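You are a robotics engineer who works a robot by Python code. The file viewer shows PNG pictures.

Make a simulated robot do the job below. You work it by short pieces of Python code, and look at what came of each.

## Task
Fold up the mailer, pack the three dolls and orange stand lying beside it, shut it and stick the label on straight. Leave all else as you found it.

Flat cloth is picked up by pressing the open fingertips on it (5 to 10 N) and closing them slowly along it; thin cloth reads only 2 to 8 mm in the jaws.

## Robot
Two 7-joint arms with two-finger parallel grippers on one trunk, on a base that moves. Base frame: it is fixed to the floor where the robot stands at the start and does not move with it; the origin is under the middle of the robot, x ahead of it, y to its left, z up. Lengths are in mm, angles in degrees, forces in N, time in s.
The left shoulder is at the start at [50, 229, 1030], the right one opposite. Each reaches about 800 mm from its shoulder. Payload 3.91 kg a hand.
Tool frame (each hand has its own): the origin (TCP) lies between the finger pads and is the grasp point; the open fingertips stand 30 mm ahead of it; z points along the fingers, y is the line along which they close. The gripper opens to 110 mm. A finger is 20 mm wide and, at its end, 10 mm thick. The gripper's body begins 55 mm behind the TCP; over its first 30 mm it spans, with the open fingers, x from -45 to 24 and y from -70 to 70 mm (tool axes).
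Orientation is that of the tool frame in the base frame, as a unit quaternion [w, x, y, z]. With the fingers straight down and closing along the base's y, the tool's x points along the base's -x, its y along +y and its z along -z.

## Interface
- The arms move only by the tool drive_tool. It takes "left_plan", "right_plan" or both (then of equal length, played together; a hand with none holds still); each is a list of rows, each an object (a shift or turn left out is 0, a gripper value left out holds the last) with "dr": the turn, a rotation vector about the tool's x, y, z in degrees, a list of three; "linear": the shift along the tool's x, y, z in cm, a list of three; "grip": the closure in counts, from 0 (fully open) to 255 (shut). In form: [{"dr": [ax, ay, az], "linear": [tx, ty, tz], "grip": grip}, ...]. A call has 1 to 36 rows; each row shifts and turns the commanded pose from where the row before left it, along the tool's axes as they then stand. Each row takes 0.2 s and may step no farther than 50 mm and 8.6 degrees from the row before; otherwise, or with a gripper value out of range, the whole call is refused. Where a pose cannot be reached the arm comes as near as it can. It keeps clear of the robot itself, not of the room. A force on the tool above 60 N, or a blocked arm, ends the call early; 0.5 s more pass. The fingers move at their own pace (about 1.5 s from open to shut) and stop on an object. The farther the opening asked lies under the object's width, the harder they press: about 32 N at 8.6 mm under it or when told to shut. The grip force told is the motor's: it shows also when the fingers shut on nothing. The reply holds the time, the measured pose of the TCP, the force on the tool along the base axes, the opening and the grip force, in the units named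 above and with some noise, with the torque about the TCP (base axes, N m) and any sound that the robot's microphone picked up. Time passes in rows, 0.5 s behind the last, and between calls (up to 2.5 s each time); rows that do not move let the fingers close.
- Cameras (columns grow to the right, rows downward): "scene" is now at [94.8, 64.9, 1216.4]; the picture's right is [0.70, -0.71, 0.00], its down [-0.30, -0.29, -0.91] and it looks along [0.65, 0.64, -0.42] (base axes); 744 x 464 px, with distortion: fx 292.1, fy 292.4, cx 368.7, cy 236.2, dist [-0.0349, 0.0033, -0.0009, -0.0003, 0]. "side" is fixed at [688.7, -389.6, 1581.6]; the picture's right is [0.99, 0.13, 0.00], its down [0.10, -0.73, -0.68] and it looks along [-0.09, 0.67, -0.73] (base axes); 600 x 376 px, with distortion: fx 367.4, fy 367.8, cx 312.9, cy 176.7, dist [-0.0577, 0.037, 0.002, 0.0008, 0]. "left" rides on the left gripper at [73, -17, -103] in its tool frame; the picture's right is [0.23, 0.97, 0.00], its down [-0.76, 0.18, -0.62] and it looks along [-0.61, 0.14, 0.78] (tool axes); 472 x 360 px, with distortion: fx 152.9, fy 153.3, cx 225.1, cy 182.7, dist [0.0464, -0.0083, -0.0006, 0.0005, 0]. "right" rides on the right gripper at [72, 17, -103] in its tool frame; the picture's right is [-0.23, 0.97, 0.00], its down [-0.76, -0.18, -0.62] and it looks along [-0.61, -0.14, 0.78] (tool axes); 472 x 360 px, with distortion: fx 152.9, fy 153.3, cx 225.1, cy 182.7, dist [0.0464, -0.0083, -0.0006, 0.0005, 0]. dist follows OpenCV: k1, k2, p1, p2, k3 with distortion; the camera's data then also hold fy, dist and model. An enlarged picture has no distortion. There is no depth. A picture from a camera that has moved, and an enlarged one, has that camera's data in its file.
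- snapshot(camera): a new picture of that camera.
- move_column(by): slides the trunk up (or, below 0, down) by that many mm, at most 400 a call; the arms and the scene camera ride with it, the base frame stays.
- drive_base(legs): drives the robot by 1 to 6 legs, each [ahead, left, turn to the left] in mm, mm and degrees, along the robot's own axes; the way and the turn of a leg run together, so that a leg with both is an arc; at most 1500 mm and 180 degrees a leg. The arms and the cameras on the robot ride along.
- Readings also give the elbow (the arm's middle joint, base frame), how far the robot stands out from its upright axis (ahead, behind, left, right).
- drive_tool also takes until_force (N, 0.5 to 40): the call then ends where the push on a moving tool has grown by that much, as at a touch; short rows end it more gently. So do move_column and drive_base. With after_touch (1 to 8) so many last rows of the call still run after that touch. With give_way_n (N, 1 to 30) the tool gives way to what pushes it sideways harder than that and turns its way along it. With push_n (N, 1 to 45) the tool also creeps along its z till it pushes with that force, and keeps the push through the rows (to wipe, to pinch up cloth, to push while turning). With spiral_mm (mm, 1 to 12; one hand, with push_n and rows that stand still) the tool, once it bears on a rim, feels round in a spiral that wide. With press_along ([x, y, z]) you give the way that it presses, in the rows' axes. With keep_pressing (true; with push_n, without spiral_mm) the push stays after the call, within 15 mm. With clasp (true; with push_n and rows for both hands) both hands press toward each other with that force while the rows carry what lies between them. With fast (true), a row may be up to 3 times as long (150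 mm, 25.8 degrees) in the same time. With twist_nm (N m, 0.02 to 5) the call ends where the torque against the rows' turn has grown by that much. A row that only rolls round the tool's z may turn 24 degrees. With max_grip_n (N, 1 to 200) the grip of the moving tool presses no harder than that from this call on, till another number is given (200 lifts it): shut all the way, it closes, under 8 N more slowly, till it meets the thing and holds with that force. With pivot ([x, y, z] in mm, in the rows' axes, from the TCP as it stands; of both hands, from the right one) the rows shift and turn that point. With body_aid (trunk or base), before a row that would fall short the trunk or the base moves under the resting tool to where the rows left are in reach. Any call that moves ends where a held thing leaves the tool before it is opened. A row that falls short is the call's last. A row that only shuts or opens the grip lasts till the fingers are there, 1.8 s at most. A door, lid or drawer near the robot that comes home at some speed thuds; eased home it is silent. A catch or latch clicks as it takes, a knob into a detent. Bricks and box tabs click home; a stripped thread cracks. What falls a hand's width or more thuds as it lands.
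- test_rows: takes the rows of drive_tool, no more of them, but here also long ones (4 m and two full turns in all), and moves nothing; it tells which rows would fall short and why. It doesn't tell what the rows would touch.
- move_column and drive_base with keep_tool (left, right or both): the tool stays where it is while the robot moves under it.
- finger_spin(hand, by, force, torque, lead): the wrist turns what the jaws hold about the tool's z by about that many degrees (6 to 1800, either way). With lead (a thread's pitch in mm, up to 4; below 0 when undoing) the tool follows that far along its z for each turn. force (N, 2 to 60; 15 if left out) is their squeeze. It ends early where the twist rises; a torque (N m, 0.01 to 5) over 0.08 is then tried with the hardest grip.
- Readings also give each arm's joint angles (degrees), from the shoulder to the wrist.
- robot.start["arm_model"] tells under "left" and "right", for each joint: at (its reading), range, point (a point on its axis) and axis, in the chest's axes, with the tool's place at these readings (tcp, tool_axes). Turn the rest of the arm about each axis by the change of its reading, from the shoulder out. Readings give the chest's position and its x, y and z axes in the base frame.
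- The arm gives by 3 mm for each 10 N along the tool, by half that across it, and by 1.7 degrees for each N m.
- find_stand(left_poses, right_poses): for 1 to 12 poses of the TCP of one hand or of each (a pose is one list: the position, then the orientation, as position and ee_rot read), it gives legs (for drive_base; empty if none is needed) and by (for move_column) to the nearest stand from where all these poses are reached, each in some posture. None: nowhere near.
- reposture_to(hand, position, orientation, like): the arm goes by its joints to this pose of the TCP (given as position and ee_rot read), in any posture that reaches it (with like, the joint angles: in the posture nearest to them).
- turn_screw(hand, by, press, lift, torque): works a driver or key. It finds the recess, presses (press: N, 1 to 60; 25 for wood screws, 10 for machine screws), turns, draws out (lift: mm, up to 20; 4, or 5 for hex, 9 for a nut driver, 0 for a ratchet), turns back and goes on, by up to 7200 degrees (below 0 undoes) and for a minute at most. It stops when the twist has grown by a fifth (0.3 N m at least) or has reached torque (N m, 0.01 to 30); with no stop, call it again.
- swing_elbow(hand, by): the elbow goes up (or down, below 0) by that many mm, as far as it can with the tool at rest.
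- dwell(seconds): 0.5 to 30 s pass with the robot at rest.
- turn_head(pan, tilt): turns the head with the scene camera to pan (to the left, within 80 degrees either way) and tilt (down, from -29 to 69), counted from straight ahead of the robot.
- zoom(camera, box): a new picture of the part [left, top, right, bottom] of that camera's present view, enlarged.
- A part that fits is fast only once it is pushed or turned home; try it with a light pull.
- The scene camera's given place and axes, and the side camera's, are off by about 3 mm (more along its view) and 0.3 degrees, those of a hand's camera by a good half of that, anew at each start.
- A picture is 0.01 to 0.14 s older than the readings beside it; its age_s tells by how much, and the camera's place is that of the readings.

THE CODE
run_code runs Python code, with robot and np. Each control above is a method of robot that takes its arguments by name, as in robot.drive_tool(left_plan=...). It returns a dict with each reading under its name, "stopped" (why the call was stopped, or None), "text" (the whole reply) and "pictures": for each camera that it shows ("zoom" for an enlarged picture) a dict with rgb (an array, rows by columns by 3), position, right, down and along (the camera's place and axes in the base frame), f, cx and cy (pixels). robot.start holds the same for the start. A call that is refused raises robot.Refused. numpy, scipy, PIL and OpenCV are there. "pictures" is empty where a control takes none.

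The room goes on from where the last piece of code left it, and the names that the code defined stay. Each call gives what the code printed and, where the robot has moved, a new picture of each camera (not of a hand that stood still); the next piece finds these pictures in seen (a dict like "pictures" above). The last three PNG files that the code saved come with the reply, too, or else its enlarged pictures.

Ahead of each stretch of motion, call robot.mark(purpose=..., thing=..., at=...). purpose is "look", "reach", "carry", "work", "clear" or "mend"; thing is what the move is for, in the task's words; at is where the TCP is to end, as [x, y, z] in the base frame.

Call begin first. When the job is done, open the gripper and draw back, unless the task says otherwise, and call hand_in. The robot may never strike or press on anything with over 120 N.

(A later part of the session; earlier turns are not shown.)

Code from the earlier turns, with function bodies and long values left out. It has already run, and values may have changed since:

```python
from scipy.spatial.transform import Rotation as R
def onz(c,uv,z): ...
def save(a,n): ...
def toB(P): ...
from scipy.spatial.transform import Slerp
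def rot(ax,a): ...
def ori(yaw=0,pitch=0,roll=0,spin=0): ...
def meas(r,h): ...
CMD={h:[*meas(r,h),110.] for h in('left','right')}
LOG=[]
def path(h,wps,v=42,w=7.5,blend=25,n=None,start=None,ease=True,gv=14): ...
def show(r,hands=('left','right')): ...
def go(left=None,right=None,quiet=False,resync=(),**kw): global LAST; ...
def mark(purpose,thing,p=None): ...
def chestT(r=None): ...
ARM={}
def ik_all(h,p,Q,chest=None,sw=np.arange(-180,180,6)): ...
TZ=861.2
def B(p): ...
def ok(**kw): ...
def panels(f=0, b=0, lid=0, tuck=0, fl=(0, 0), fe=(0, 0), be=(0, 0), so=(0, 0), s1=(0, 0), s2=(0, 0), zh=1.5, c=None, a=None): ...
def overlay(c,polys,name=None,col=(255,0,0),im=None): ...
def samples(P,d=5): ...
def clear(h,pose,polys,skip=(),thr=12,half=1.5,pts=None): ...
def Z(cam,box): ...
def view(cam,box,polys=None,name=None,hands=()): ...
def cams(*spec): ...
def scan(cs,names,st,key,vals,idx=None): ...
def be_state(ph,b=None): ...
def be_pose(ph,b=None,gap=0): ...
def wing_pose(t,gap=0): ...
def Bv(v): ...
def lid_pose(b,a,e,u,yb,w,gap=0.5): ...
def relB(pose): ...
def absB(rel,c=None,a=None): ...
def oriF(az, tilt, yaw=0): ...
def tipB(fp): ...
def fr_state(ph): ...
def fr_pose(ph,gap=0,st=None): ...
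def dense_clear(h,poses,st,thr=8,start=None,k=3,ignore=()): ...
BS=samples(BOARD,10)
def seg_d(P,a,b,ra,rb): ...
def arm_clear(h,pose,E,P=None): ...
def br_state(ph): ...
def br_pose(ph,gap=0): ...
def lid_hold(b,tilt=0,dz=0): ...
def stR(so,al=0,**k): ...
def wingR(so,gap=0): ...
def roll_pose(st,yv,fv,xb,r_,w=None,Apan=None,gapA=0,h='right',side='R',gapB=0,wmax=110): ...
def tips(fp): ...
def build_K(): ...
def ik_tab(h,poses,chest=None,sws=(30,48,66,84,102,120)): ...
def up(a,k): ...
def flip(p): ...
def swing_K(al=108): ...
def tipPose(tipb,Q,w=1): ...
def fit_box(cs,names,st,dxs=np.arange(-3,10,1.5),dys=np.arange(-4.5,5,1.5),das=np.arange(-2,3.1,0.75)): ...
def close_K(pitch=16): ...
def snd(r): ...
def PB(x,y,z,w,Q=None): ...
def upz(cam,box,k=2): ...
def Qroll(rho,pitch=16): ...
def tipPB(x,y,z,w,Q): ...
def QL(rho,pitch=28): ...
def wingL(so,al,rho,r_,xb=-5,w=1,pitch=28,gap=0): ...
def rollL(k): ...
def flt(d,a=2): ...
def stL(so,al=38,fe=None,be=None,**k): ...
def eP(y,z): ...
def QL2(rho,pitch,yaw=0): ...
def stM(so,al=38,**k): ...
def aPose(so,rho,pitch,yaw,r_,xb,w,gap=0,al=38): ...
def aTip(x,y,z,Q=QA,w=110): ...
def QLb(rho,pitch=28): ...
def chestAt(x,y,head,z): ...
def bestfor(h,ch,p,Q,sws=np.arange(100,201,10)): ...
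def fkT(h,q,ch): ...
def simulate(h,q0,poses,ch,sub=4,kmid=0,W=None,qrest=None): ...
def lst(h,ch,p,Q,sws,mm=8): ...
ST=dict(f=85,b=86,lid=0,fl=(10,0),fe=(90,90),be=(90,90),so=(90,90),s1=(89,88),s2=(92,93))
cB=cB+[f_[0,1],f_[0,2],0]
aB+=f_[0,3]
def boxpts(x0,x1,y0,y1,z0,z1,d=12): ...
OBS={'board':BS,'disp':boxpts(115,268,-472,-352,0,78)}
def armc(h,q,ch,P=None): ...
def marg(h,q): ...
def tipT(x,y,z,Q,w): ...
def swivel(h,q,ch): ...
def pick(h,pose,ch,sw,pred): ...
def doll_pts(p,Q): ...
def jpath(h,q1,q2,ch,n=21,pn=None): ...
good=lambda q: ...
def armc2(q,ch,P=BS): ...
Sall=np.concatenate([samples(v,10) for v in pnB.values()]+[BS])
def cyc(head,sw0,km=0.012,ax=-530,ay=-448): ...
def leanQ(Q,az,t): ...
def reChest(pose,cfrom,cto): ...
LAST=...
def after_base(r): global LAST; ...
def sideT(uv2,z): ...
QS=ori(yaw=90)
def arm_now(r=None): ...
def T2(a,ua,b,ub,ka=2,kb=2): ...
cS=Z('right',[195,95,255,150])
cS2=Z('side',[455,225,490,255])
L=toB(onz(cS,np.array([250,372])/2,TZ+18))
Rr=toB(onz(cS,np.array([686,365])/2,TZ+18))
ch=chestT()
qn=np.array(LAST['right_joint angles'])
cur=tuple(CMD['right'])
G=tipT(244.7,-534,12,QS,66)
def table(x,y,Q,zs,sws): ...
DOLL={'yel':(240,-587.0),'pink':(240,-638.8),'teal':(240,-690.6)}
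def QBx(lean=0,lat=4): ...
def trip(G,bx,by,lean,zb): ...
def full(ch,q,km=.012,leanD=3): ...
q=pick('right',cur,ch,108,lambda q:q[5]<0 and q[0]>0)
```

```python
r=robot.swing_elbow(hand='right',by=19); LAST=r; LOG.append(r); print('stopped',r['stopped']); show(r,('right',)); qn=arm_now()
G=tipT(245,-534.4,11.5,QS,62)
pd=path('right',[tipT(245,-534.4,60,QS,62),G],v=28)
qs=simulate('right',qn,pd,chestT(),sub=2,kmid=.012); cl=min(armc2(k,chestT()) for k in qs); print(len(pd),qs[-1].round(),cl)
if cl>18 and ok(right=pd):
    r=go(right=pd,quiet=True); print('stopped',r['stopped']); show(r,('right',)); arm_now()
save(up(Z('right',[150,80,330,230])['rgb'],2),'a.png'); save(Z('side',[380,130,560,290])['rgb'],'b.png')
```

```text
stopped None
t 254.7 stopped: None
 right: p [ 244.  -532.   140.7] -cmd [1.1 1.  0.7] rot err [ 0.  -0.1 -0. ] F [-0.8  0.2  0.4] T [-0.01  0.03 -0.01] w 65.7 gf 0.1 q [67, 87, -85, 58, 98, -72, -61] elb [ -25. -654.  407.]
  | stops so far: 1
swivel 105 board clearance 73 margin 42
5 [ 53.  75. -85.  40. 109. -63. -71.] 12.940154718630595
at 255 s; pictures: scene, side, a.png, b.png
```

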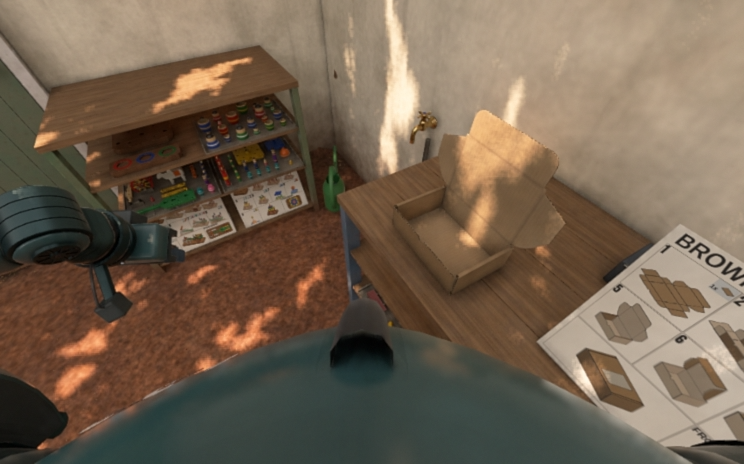

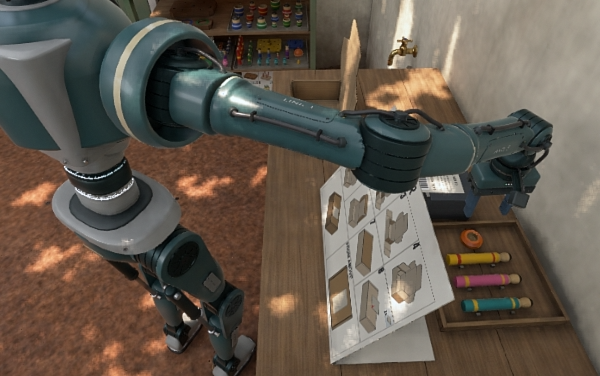

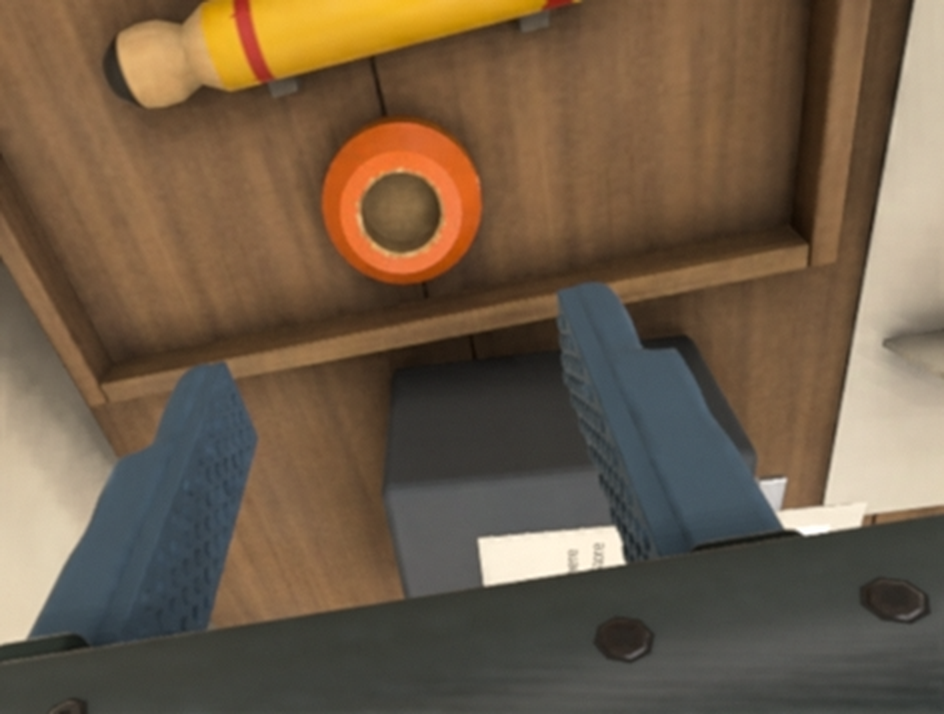

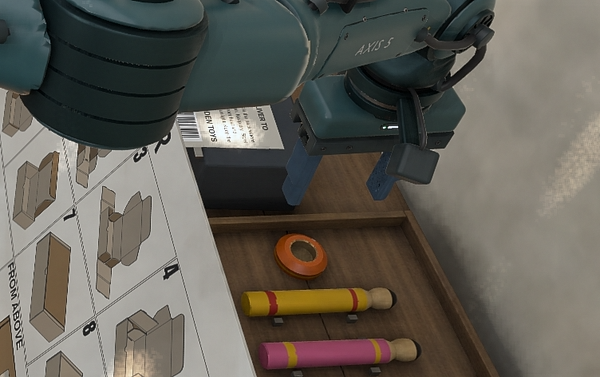

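```python
mid=tipT(245,-534.4,52,QS,62)
pd=path('right',[mid],v=28); qs=simulate('right',qn,pd,chestT(),sub=2,kmid=.012); print(min(armc2(k,chestT()) for k in qs))
r=go(right=pd,quiet=True); print('stopped',r['stopped']); qn=arm_now(); E0=toB(r['right_elbow'])[2]
r=robot.swing_elbow(hand='right',by=float(round(414-E0))); LAST=r; LOG.append(r); print('stopped',r['stopped']); show(r,('right',)); qn=arm_now()
pd=path('right',[G],v=16)
qs=simulate('right',qn,pd,chestT(),sub=2,kmid=.012); cl=min(armc2(k,chestT()) for k in qs); print(len(pd),qs[-1].round(),cl)
if cl>18 and ok(right=pd):
    r=go(right=pd,quiet=True); print('stopped',r['stopped']); show(r,('right',)); arm_now()
save(up(Z('right',[150,80,330,230])['rgb'],2),'a.png'); save(Z('side',[380,130,560,290])['rgb'],'b.png')
```

```text
39.83599997920906
stopped None
swivel 114 board clearance 41 margin 46
stopped None
t 257.7 stopped: None
 right: p [ 246.2 -532.8   82.1] -cmd [1.2 1.6 0.1] rot err [ 0.2 -0.1 -0. ] F [-0.3  0.1 -0.1] T [-0.01  0.01  0.  ] w 62.5 gf 0.1 q [91, 78, -133, 48, 121, -61, -70] elb [ -13. -609.  407.]
  | stops so far: 1
swivel 129 board clearance 61 margin 14
4 [  76.   73. -126.   41.  129.  -57.  -74.] 32.96919976908221
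test 4 rows, step 1 : every row is in reach
stopped None
t 259.0 stopped: None
 right: p [ 245.3 -532.6   42.6] -cmd [0.3 1.8 1.1] rot err [ 0.2 -0.1 -0. ] F [-0.8  1.  -0.1] T [ 0.01 -0.03 -0.04] w 62.5 gf 0.0 q [76, 73, -126, 41, 129, -57, -74] elb [  -7. -591.  384.]
  | right joints allow a turn about the tool's z of: [250.0, -100.0]
  | stops so far: 1
swivel 136 board clearance 33 margin 21
at 259 s; pictures: scene, right, side, a.png, b.png
```

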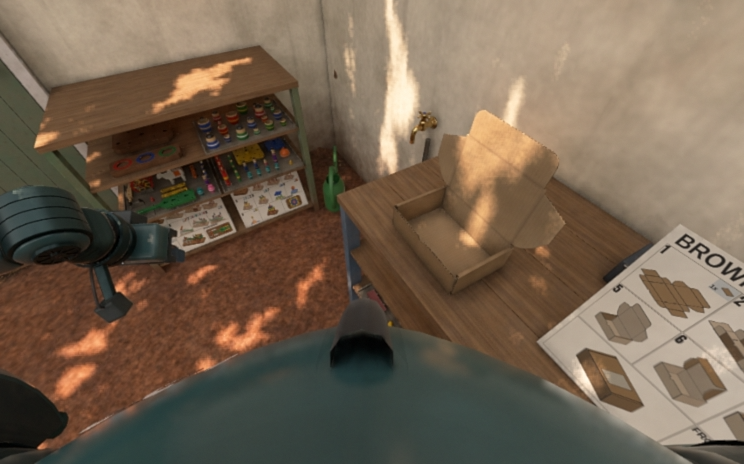

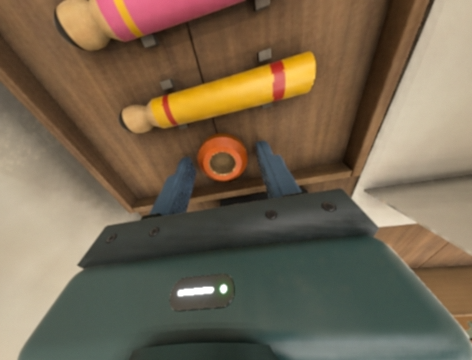

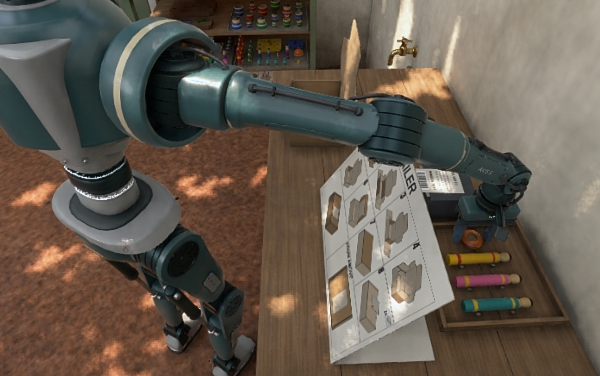

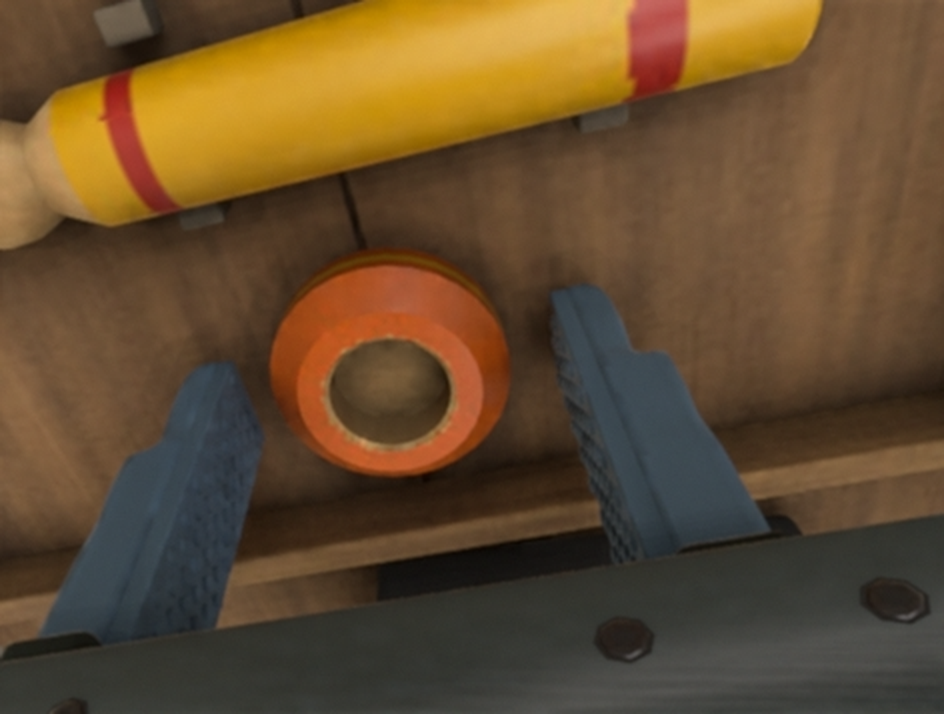

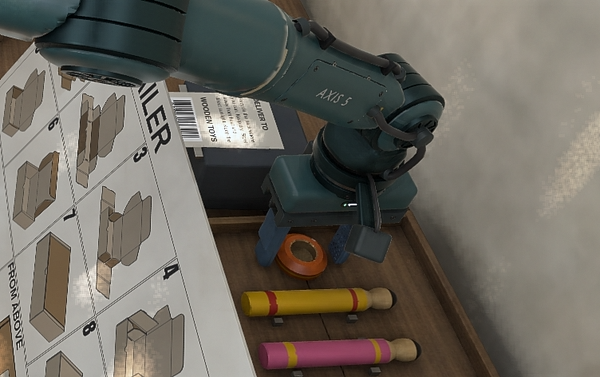

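```python
CMD['right'][0]=meas(LAST,'right')[0].copy()
G=tipT(245,-534,11.3,QS,62); mark('reach','orange stand',G[0])
r=go(right=[(G[0],G[1],54),(G[0],G[1],40),(G[0],G[1],40),(G[0],G[1],40)],quiet=True); print('stopped',r['stopped']); show(r,('right',))
cs=cams(('scene',[385,100,575,300]),('side',[280,60,365,150]))
f_=fit_box(cs,['base','soR','soL','front','inL','back'],ST,dxs=np.arange(-4,5,1.),dys=np.arange(-4,5,1.),das=np.arange(-1.5,1.6,0.5)); print(f_)
cB=cB+[f_[0,1],f_[0,2],0]; aB+=f_[0,3]; print(cB,aB)
scan(cs,['lid','tuck','flR','flL'],ST,'lid',np.arange(-8,8,1.)); scan(cs,['front'],ST,'f',np.arange(80,92,1.))
pnB=panels(**ST); view('scene',[385,100,575,300],pnB,'a.png'); save(up(Z('right',[150,80,330,230])['rgb'],2),'b.png')
```

```text
stopped None
t 260.1 stopped: None
 right: p [ 245.8 -534.7   40.4] -cmd [ 0.8 -0.7 -0.9] rot err [ 0.2 -0.1 -0. ] F [ 0.2 -0.2  0.1] T [ 0.02 -0.02 -0.03] w 47.0 gf 25.5 q [76, 73, -126, 40, 129, -57, -75] elb [  -8. -586.  386.]
  | left_mean force: [-0.25, -0.08, -0.13]
  | right_mean force: [0.3, 0.11, 0.47]
  | right joints allow a turn about the tool's z of: [250.0, -100.0]
  | stops so far: 1
[[160.8  -2.    0.    0.5]
 [158.7  -2.   -1.    0.5]
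 [158.6  -2.    1.    0.5]
 [158.3  -2.    0.    0. ]]
[-83.5 -73.5   0. ] -2.3
lid None best -2.0 score 56.1 median 39.7
f None best 86.0 score 26.7 median 21.1
at 260 s; pictures: scene, right, side, a.png, b.png
```

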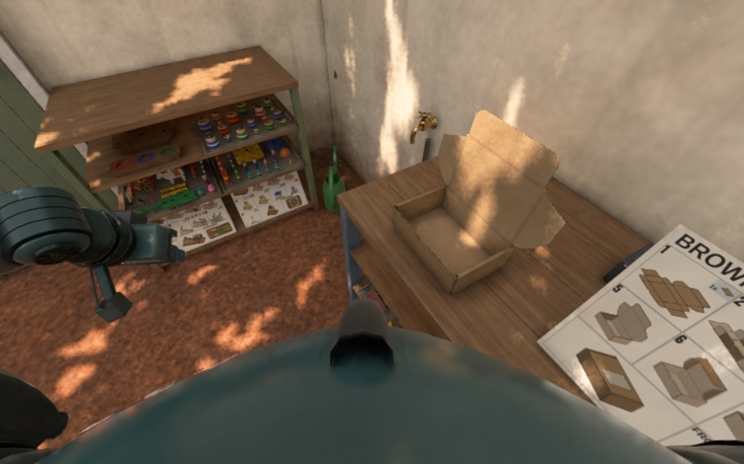

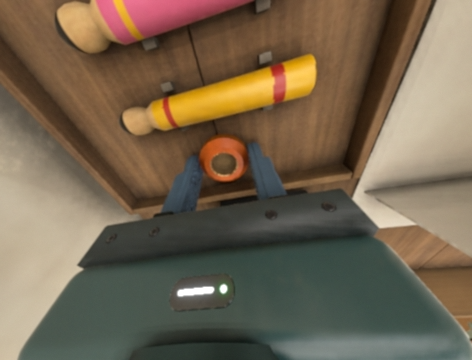

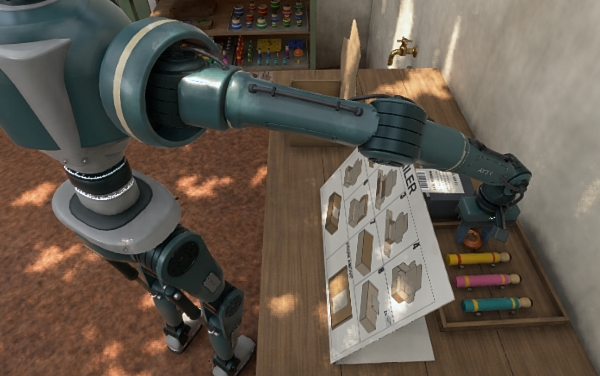

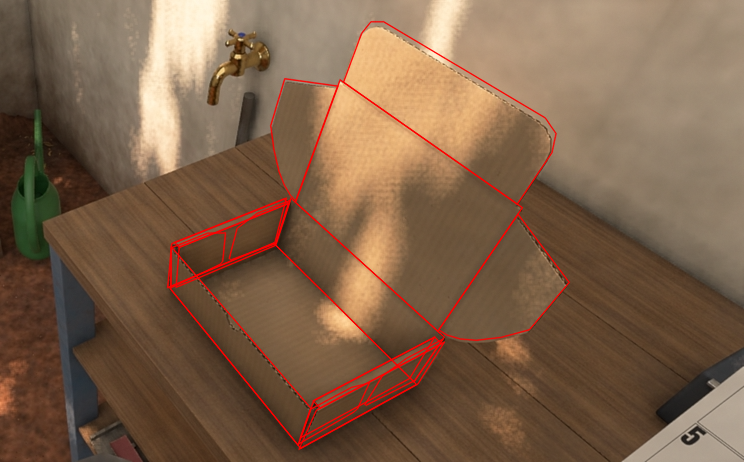

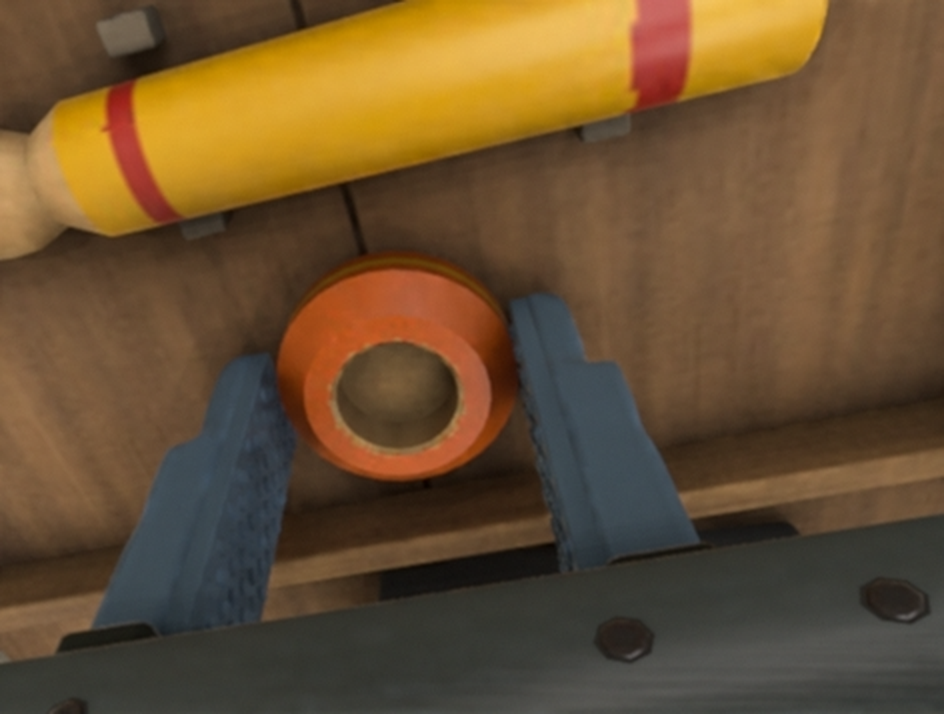

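```python
def chk(pl,q=None,skip=0,thr=25,doll=False,ignore=()):
    ch_=chestT(); q=np.array(LAST['right_joint angles']) if q is None else q
    qs=simulate('right',q,pl,ch_,sub=2,kmid=.012); Sx=np.concatenate([samples(v,10) for v in pnB.values()]); out={}
    for i,p in enumerate(pl[skip:]):
        for k,v in clear('right',p,pnB,thr=thr,pts=OBS).items():
            if k.split(':')[1] not in ignore and v<out.get(k,(99,))[0]: out[k]=(v,i+skip)
        if doll:
            for nm,S_ in(('board',BS),('disp',OBS['disp']),('box',np.concatenate([samples(v,6) for k,v in pnB.items() if k!='base']))):
                v=round(np.linalg.norm(doll_pts(p[0],p[1])[:,None]-S_[None],axis=2).min()-12,1)
                if v<thr and v<out.get('doll:'+nm,(99,))[0]: out['doll:'+nm]=(v,i+skip)
    a=min(armc2(k,ch_) for k in qs); b=min(armc2(k,ch_,Sx) for k in qs)
    print('rows',len(pl),'arm-board %.0f arm-box %.0f margin %.0f'%(a,b,min(marg('right',k) for k in qs)),qs[-1].round(),out); return a,b
G=(G[0],G[1],40)
w=trip(G,-1,72,2,5.5); fw=path('right',w[1:],v=42,w=7.5,blend=45)
a,b=chk(fw,ignore=('table','base'))
print([ (p[0]+30*p[1][:,2]).round().astype(int).tolist() for p in fw])
```

```text
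rows 26 arm-board 45 arm-box 57 margin 18 [ 70.  12. -90.  40.  78. -69.   1.] {'body:lid': (15.1, 25), 'body:flL': (22.7, 25), 'body:front': (14.2, 25), 'body:back': (21.4, 25)}
[[245, -534, 32], [244, -533, 73], [242, -528, 114], [237, -521, 155], [231, -512, 195], [221, -497, 232], [205, -477, 264], [187, -454, 293], [160, -426, 308], [130, -397, 312], [100, -369, 315], [69, -340, 314], [37, -312, 307], [6, -284, 300], [-25, -256, 292], [-51, -225, 279], [-64, -191, 259], [-71, -158, 237], [-79, -124, 214], [-86, -90, 192], [-94, -57, 170], [-99, -26, 144], [-96, -8, 107], [-88, -4, 67], [-82, -2, 26], [-82, -2, 6]]
at 260 s; pictures: none, as the robot has not moved
```

```python
if a>18 and ok(right=fw):
    mark('carry','orange stand',fw[-1][0])
    r=go(right=fw,quiet=True); print('stopped',r['stopped']); show(r,('right',)); snd(r)
    if not r['stopped'] and r['right_gripper_width']>44:
        mark('clear','orange stand',fw[-1][0])
        r=go(right=[(fw[-1][0],fw[-1][1],57)],quiet=True); show(r,('right',)); snd(r)
save(up(Z('right',[120,50,350,230])['rgb'],2),'a.png')
```

```text
test 26 rows, step 1 : every row is in reach
stopped None
t 265.8 stopped: None
 right: p [-84.3  -6.5  36. ] -cmd [-1.5 -2.9  0.6] rot err [-0.2 -0.3  0. ] F [-0.3  0.8  2.7] T [0.   0.07 0.  ] w 47.0 gf 25.8 q [74, 13, -102, 42, 89, -64, 2] elb [-116. -300.  335.]
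  | right joints allow a turn about the tool's z of: [170.0, -170.0]
  | stops so far: 1
t 266.4 stopped: None
 right: p [-83.2  -6.   35.2] -cmd [-0.4 -2.4 -0.2] rot err [0.1 0.  0. ] F [ 0.  -0.5 -0.1] T [ 0.03  0.01 -0.03] w 57.3 gf 0.1 q [74, 13, -102, 41, 89, -64, 2] elb [-113. -297.  336.]
  | left_mean force: [-0.1, -0.36, -0.18]
  | right_mean force: [-0.6, 0.2, 0.87]
  | right joints allow a turn about the tool's z of: [170.0, -170.0]
  | stops so far: 1
at 266 s; pictures: scene, right, side, a.png
```

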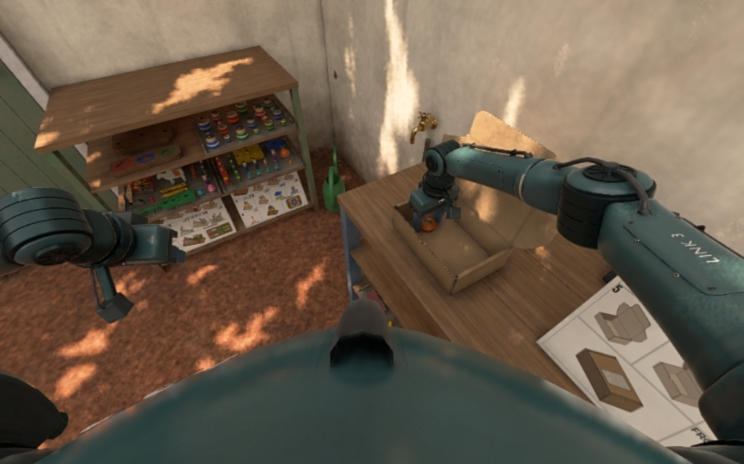

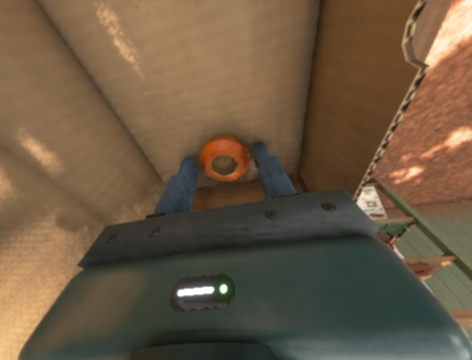

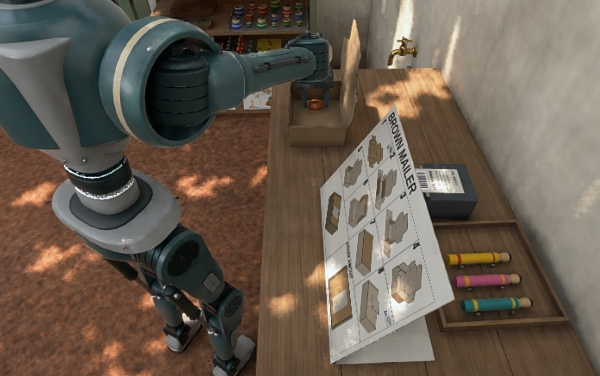

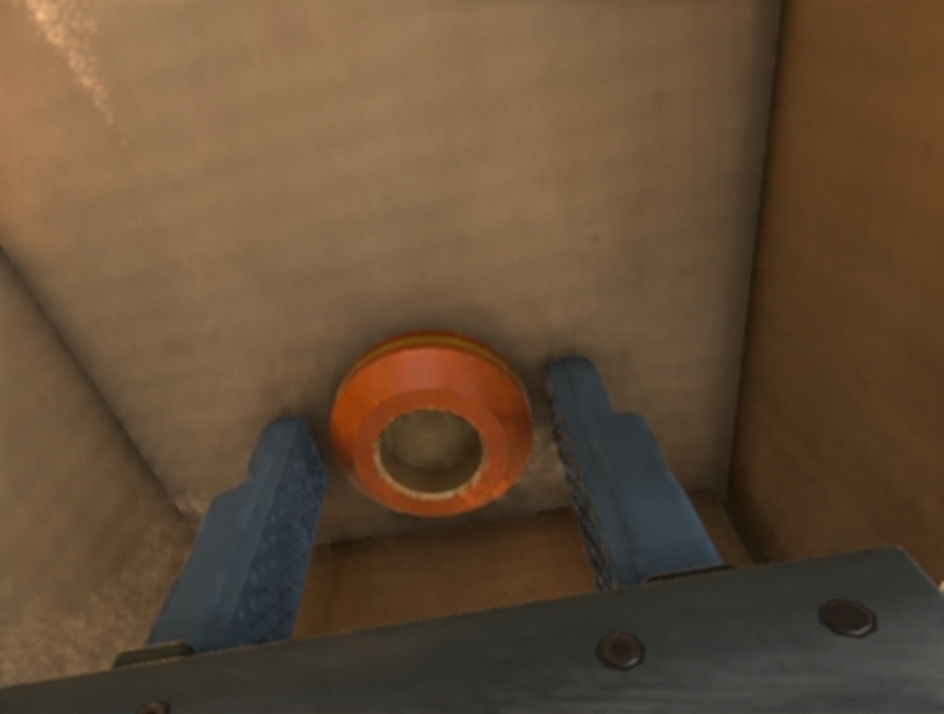

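```python
QD=ori(pitch=3)
def back_to(G,tg,zh=55):
    w2=trip(G,*tg)[::-1]; t=G[0]+30*G[1][:,2]; w0=CMD['right'][2]
    wp=[(w2[1][0],w2[1][1],w0),(w2[2][0],w2[2][1],w0)]+w2[3:-1]+[tipT(t[0],t[1],zh,G[1],G[2])]
    return path('right',wp,v=44,w=8,blend=45)
G=tipT(240,-587,16,QD,39)
bw=back_to(G,(-1,72,2,5.5)); a,b=chk(bw,ignore=('table','base')); a2,_=chk(bw+path('right',[G],start=bw[-1],v=16),ignore=('table','base'))
if a>18 and ok(right=bw):
    mark('reach','yellow doll',G[0])
    r=go(right=bw,quiet=True); print('stopped',r['stopped']); show(r,('right',)); snd(r); qn=arm_now()
cY=Z('right',[100,0,360,230]); im=cY['rgb'].copy()
for k,(x,y) in DOLL.items(): overlay(cY,[np.array([[175,y-12,22],[314,y-12,22],[314,y+12,22],[175,y+12,22],[175,y-12,22]])],im=im)
save(up(im,2),'a.png')
```

```text
rows 25 arm-board 53 arm-box 60 margin 18 [  75.   88. -110.   54.  111.  -59.   20.] {'body:lid': (18.2, 0), 'body:flL': (24.9, 0)}
rows 29 arm-board 32 arm-box 60 margin 18 [  66.   83. -110.   48.  120.  -53.   16.] {'body:lid': (18.2, 0), 'body:flL': (24.9, 0)}
test 25 rows, step 1 : every row is in reach
stopped None
t 271.8 stopped: None
 right: p [ 239.3 -588.6   83.3] -cmd [ 0.8 -1.6 -1.7] rot err [ 0.  0. -0.] F [-0.3  0.5 -0.4] T [ 0.03 -0.02 -0.04] w 38.3 gf 0.1 q [95, 88, -131, 54, 112, -59, 20] elb [ -30. -659.  412.]
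  | right joints allow a turn about the tool's z of: [150.0, -190.0]
  | stops so far: 1
swivel 123 board clearance 53 margin 16
at 272 s; pictures: scene, right, side, a.png
```

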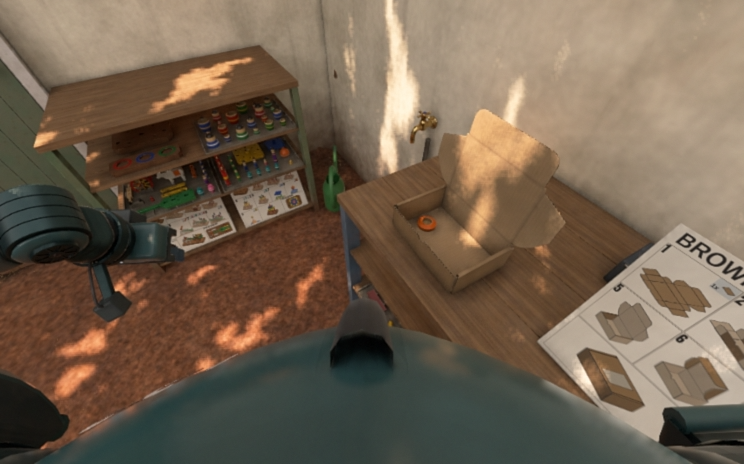

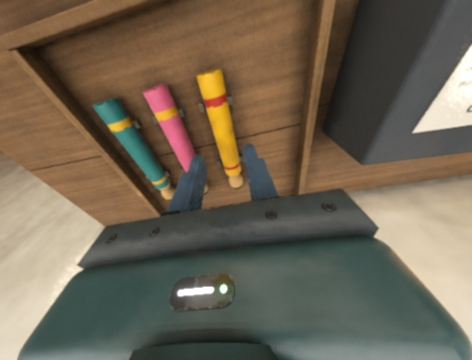

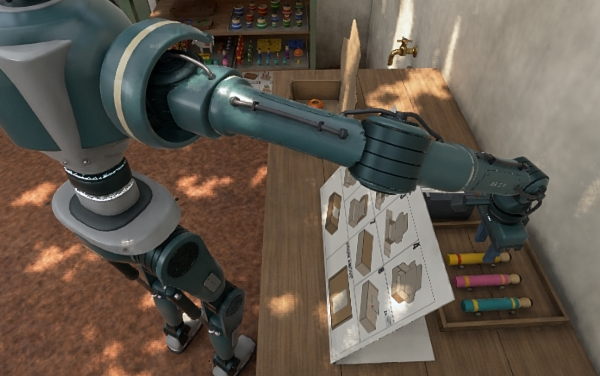

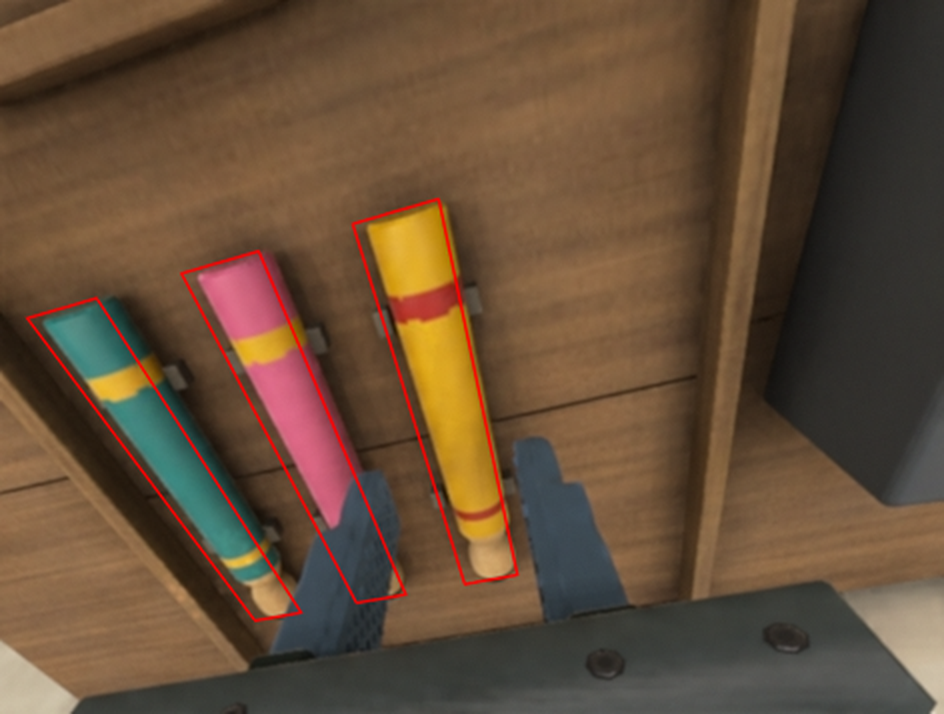

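```python
print('rim',[toB(onz(cY,np.array(u)/2,TZ+z)).round(1) for u,z in(([0,312],10),([150,496],10),([0,372],34),([128,512],34))])
CMD['right'][0]=meas(LAST,'right')[0].copy()
G=tipT(241,-585.8,16.3,QD,39); pd=path('right',[G],v=16); a,_=chk(pd,ignore=('table',))
if a>18:
    r=go(right=pd+[(G[0],G[1],17)],quiet=True); print('stopped',r['stopped']); show(r,('right',)); arm_now()
    wD=r['right_gripper_width']
    G=(G[0],G[1],17); w=trip(G,28,-12,15,10.3); fw=path('right',w[1:],v=42,w=7.5,blend=45); a,b=chk(fw,doll=True,ignore=('table',))
save(up(Z('right',[100,0,360,230])['rgb'],2),'a.png')
```

```text
rim [array([ 172.7, -719.5,   10. ]), array([ 245.7, -717. ,   10. ]), array([ 185., -712.,   34.]), array([ 238.4, -708.5,   34. ])]
rows 4 arm-board 36 arm-box 362 margin 16 [  81.   82. -130.   49.  125.  -52.   15.] {}
stopped None
t 273.7 stopped: None
 right: p [ 239.9 -585.9   47.2] -cmd [ 0.5 -0.1  0.9] rot err [-0.1  0.  -0.1] F [1.1 0.6 0.1] T [0.02 0.05 0.01] w 20.6 gf 13.6 q [80, 82, -126, 49, 123, -53, 16] elb [ -23. -635.  396.]
  | right joints allow a turn about the tool's z of: [160.0, -190.0]
  | stops so far: 1
swivel 134 board clearance 35 margin 21
rows 26 arm-board 44 arm-box 62 margin 13 [ 66.  31. -88.  75.  57. -76.  21.] {'doll:board': (np.float64(17.2), 11), 'doll:box': (np.float64(8.2), 23), 'f+:base': (2.2, 25), 'body:front': (17.6, 25), 'body:lid': (8.9, 25), 'f-:base': (9.2, 25)}
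at 274 s; pictures: scene, right, side, a.png
```

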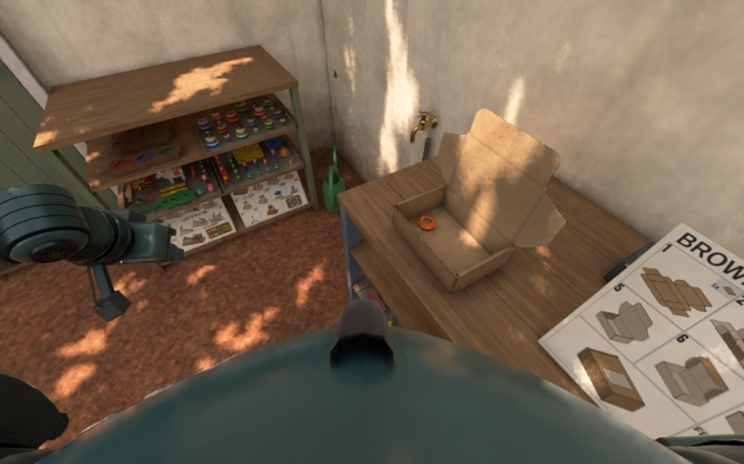

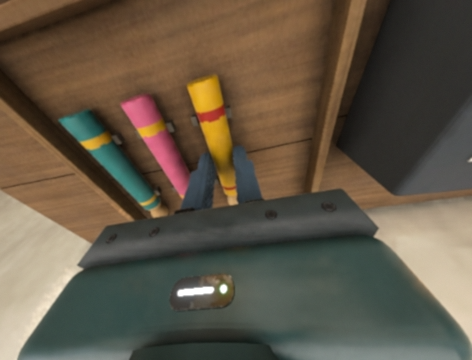

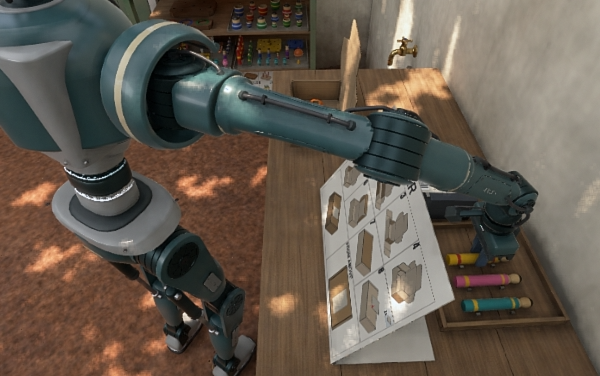

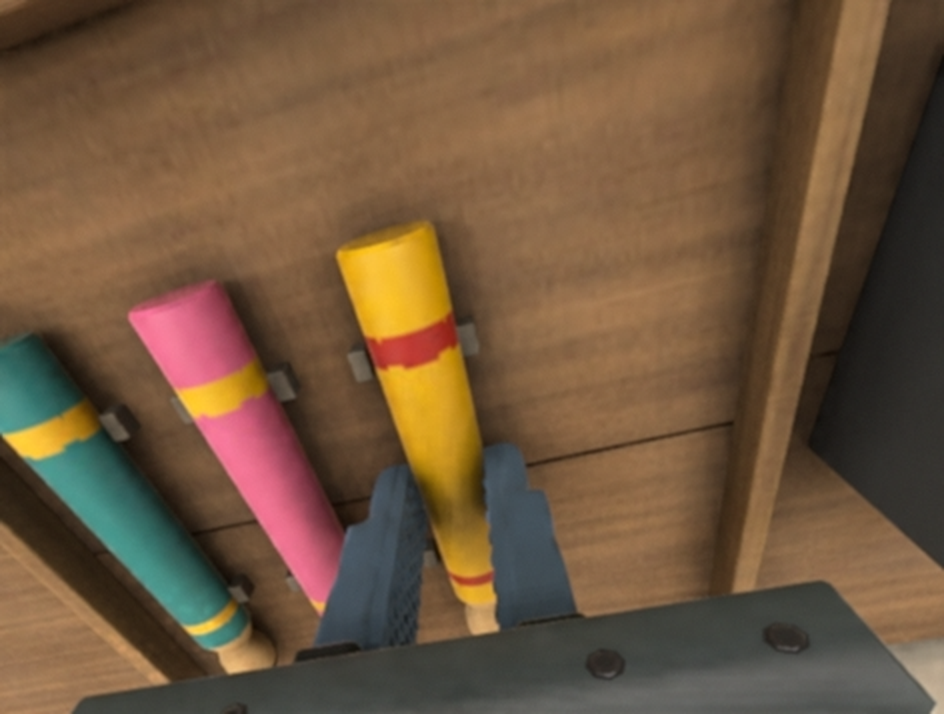

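```python
def QBx(lean=0,lat=3): return rot('z',aB)@rot('y',-lean)@ori(yaw=90,pitch=lat)
def trip(G,bx,by,lean,zb):
    Q0=G[1]; t=G[0]+30*Q0[:,2]; x,y,z=t; w=G[2]
    Qb=QBx(lean); sl=Slerp([0,1],R.from_matrix([Q0,Qb])); S=lambda s: sl(s).as_matrix(); b=B([bx,by,0])
    return [G,tipT(x,y,z+75,Q0,w),tipT(x-12,y+25,220,leanQ(S(.08),0,8),w),tipT(195,min(-450,y+130),322,leanQ(S(.25),5,16),w),tipT(85,-345,338,leanQ(S(.6),22,22),w),tipT(-60,-225,300,leanQ(S(.92),50,18),w),tipT(b[0]-20-lean,b[1]-2,150,leanQ(Qb,70,3),w),tipT(b[0]-lean*0.8,b[1],zb+45,Qb,w),tipT(b[0],b[1],zb,Qb,w)]
def doll_pts(p,Q): return np.array([p+25*Q[:,2]+(Q[:,0]*np.cos(.052)-Q[:,2]*np.sin(.052)*-1)*t for t in np.linspace(-76,68,11)])
G=(G[0],G[1],13); tgY=(28,-12,15,10.6)
w=trip(G,*tgY); fw=[G,(G[0]+[0,0,6],G[1],13)]+path('right',w[1:],v=42,w=7.5,blend=45,start=(G[0]+[0,0,6],G[1],13)); a,b=chk(fw,doll=True,ignore=('table',))
print(doll_pts(G[0],G[1])[[0,-1]].round(), [relB((q,np.eye(3),0))[0].round() for q in doll_pts(*fw[-1][:2])[[0,-1]]])
if a>18 and ok(right=fw):
    mark('carry','yellow doll',fw[-1][0])
    r=go(right=fw,quiet=True); print('stopped',r['stopped']); show(r,('right',)); snd(r)
save(up(Z('right',[60,0,400,250])['rgb'],2),'a.png')
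```

```text
rows 28 arm-board 35 arm-box 61 margin 13 [ 65.  30. -87.  74.  56. -77.  20.] {'doll:box': (np.float64(17.6), 25), 'f+:base': (3.3, 27), 'body:front': (17.6, 27), 'body:lid': (9.1, 27), 'f-:base': (8.9, 27)}
[[ 316. -586.   29.]
 [ 173. -586.   14.]] [array([25., 63., 23.]), array([ 29., -80.,   9.])]
test 28 rows, step 1 : every row is in reach
stopped None
t 280.0 stopped: None
 right: p [-65.5 -88.9  41.3] -cmd [-1.7 -1.   1.8] rot err [-0.  -0.1  0.1] F [-1.2 -0.8  4.9] T [-0.08  0.   -0.02] w 20.0 gf 24.7 q [72, 30, -98, 75, 63, -72, 24] elb [ -53. -368.  334.]
  | right joints allow a turn about the tool's z of: [210.0, -200.0]
  | stops so far: 1
at 280 s; pictures: scene, right, side, a.png
```

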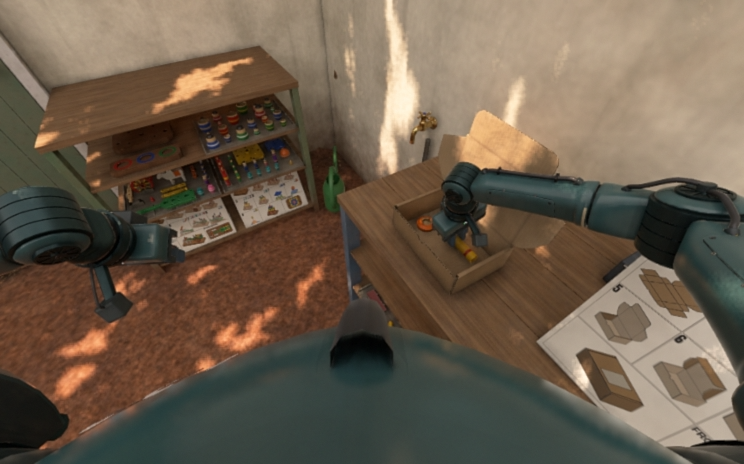

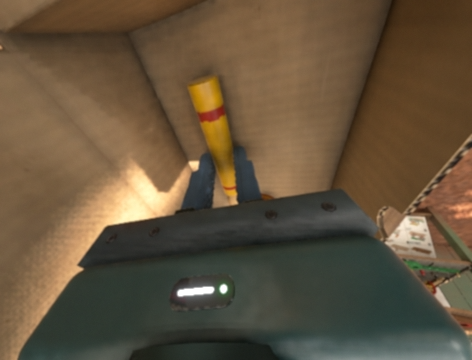

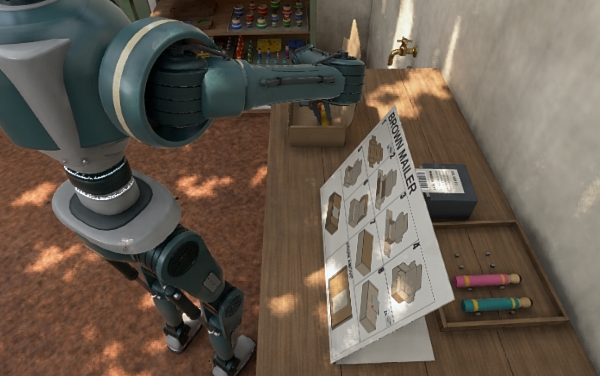

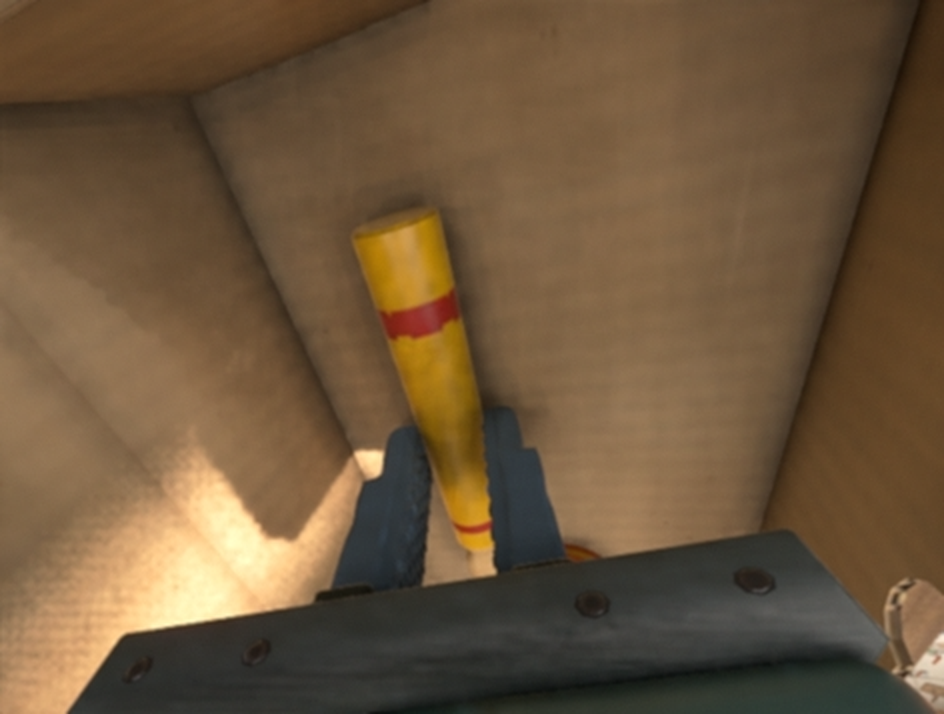

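```python
def doll_pts(p,Q): return np.array([p+25*Q[:,2]+(Q[:,0]*np.cos(.052)-Q[:,2]*np.sin(.052))*t for t in np.linspace(-76,68,11)])
def release(wo=27,dz=1.2):
    p,Q,_=CMD['right']; p=p+[0,0,dz]
    r=go(right=[(p,Q,None),(p,Q,wo),(p,Q,wo)],quiet=True); snd(r); return r
mark('clear','yellow doll',CMD['right'][0]); r=release()
G=tipT(241,-637.3,14.5,QD,38)
bw=back_to(G,tgY); a,b=chk(bw,ignore=('table','base')); a2,_=chk(bw+path('right',[G],start=bw[-1],v=16),ignore=('table','base'))
if a>18 and ok(right=bw):
    mark('reach','pink doll',G[0])
    r=go(right=bw,quiet=True); print('stopped',r['stopped']); show(r,('right',)); snd(r); qn=arm_now()
cY=Z('right',[100,0,360,230]); im=cY['rgb'].copy()
for y in (-637.3,-689): overlay(cY,[np.array([[175,y-10.8,21],[314,y-10.8,21],[314,y+10.8,21],[175,y+10.8,21],[175,y-10.8,21]])],im=im)
save(up(im,2),'a.png'); view('scene',[385,170,520,300],None,'b.png')
```

```text
rows 25 arm-board 52 arm-box 63 margin 13 [  73.   90. -112.   50.  117.  -58.   12.] {'body:lid': (17.1, 0)}
rows 29 arm-board 31 arm-box 63 margin 13 [  62.   84. -113.   43.  129.  -53.    6.] {'body:lid': (17.1, 0)}
test 25 rows, step 1 : every row is in reach
stopped None
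t 286.3 stopped: None
 right: p [ 237.9 -636.6   86.1] -cmd [-1.5  0.7  1.1] rot err [ 0.   0.  -0.2] F [ 0.2 -0.2  0.1] T [-0.02 -0.02  0.  ] w 37.7 gf 0.1 q [89, 91, -127, 50, 116, -59, 12] elb [ -39. -675.  409.]
  | right joints allow a turn about the tool's z of: [160.0, -180.0]
  | stops so far: 1
swivel 125 board clearance 52 margin 20
at 286 s; pictures: scene, right, side, a.png, b.png
```

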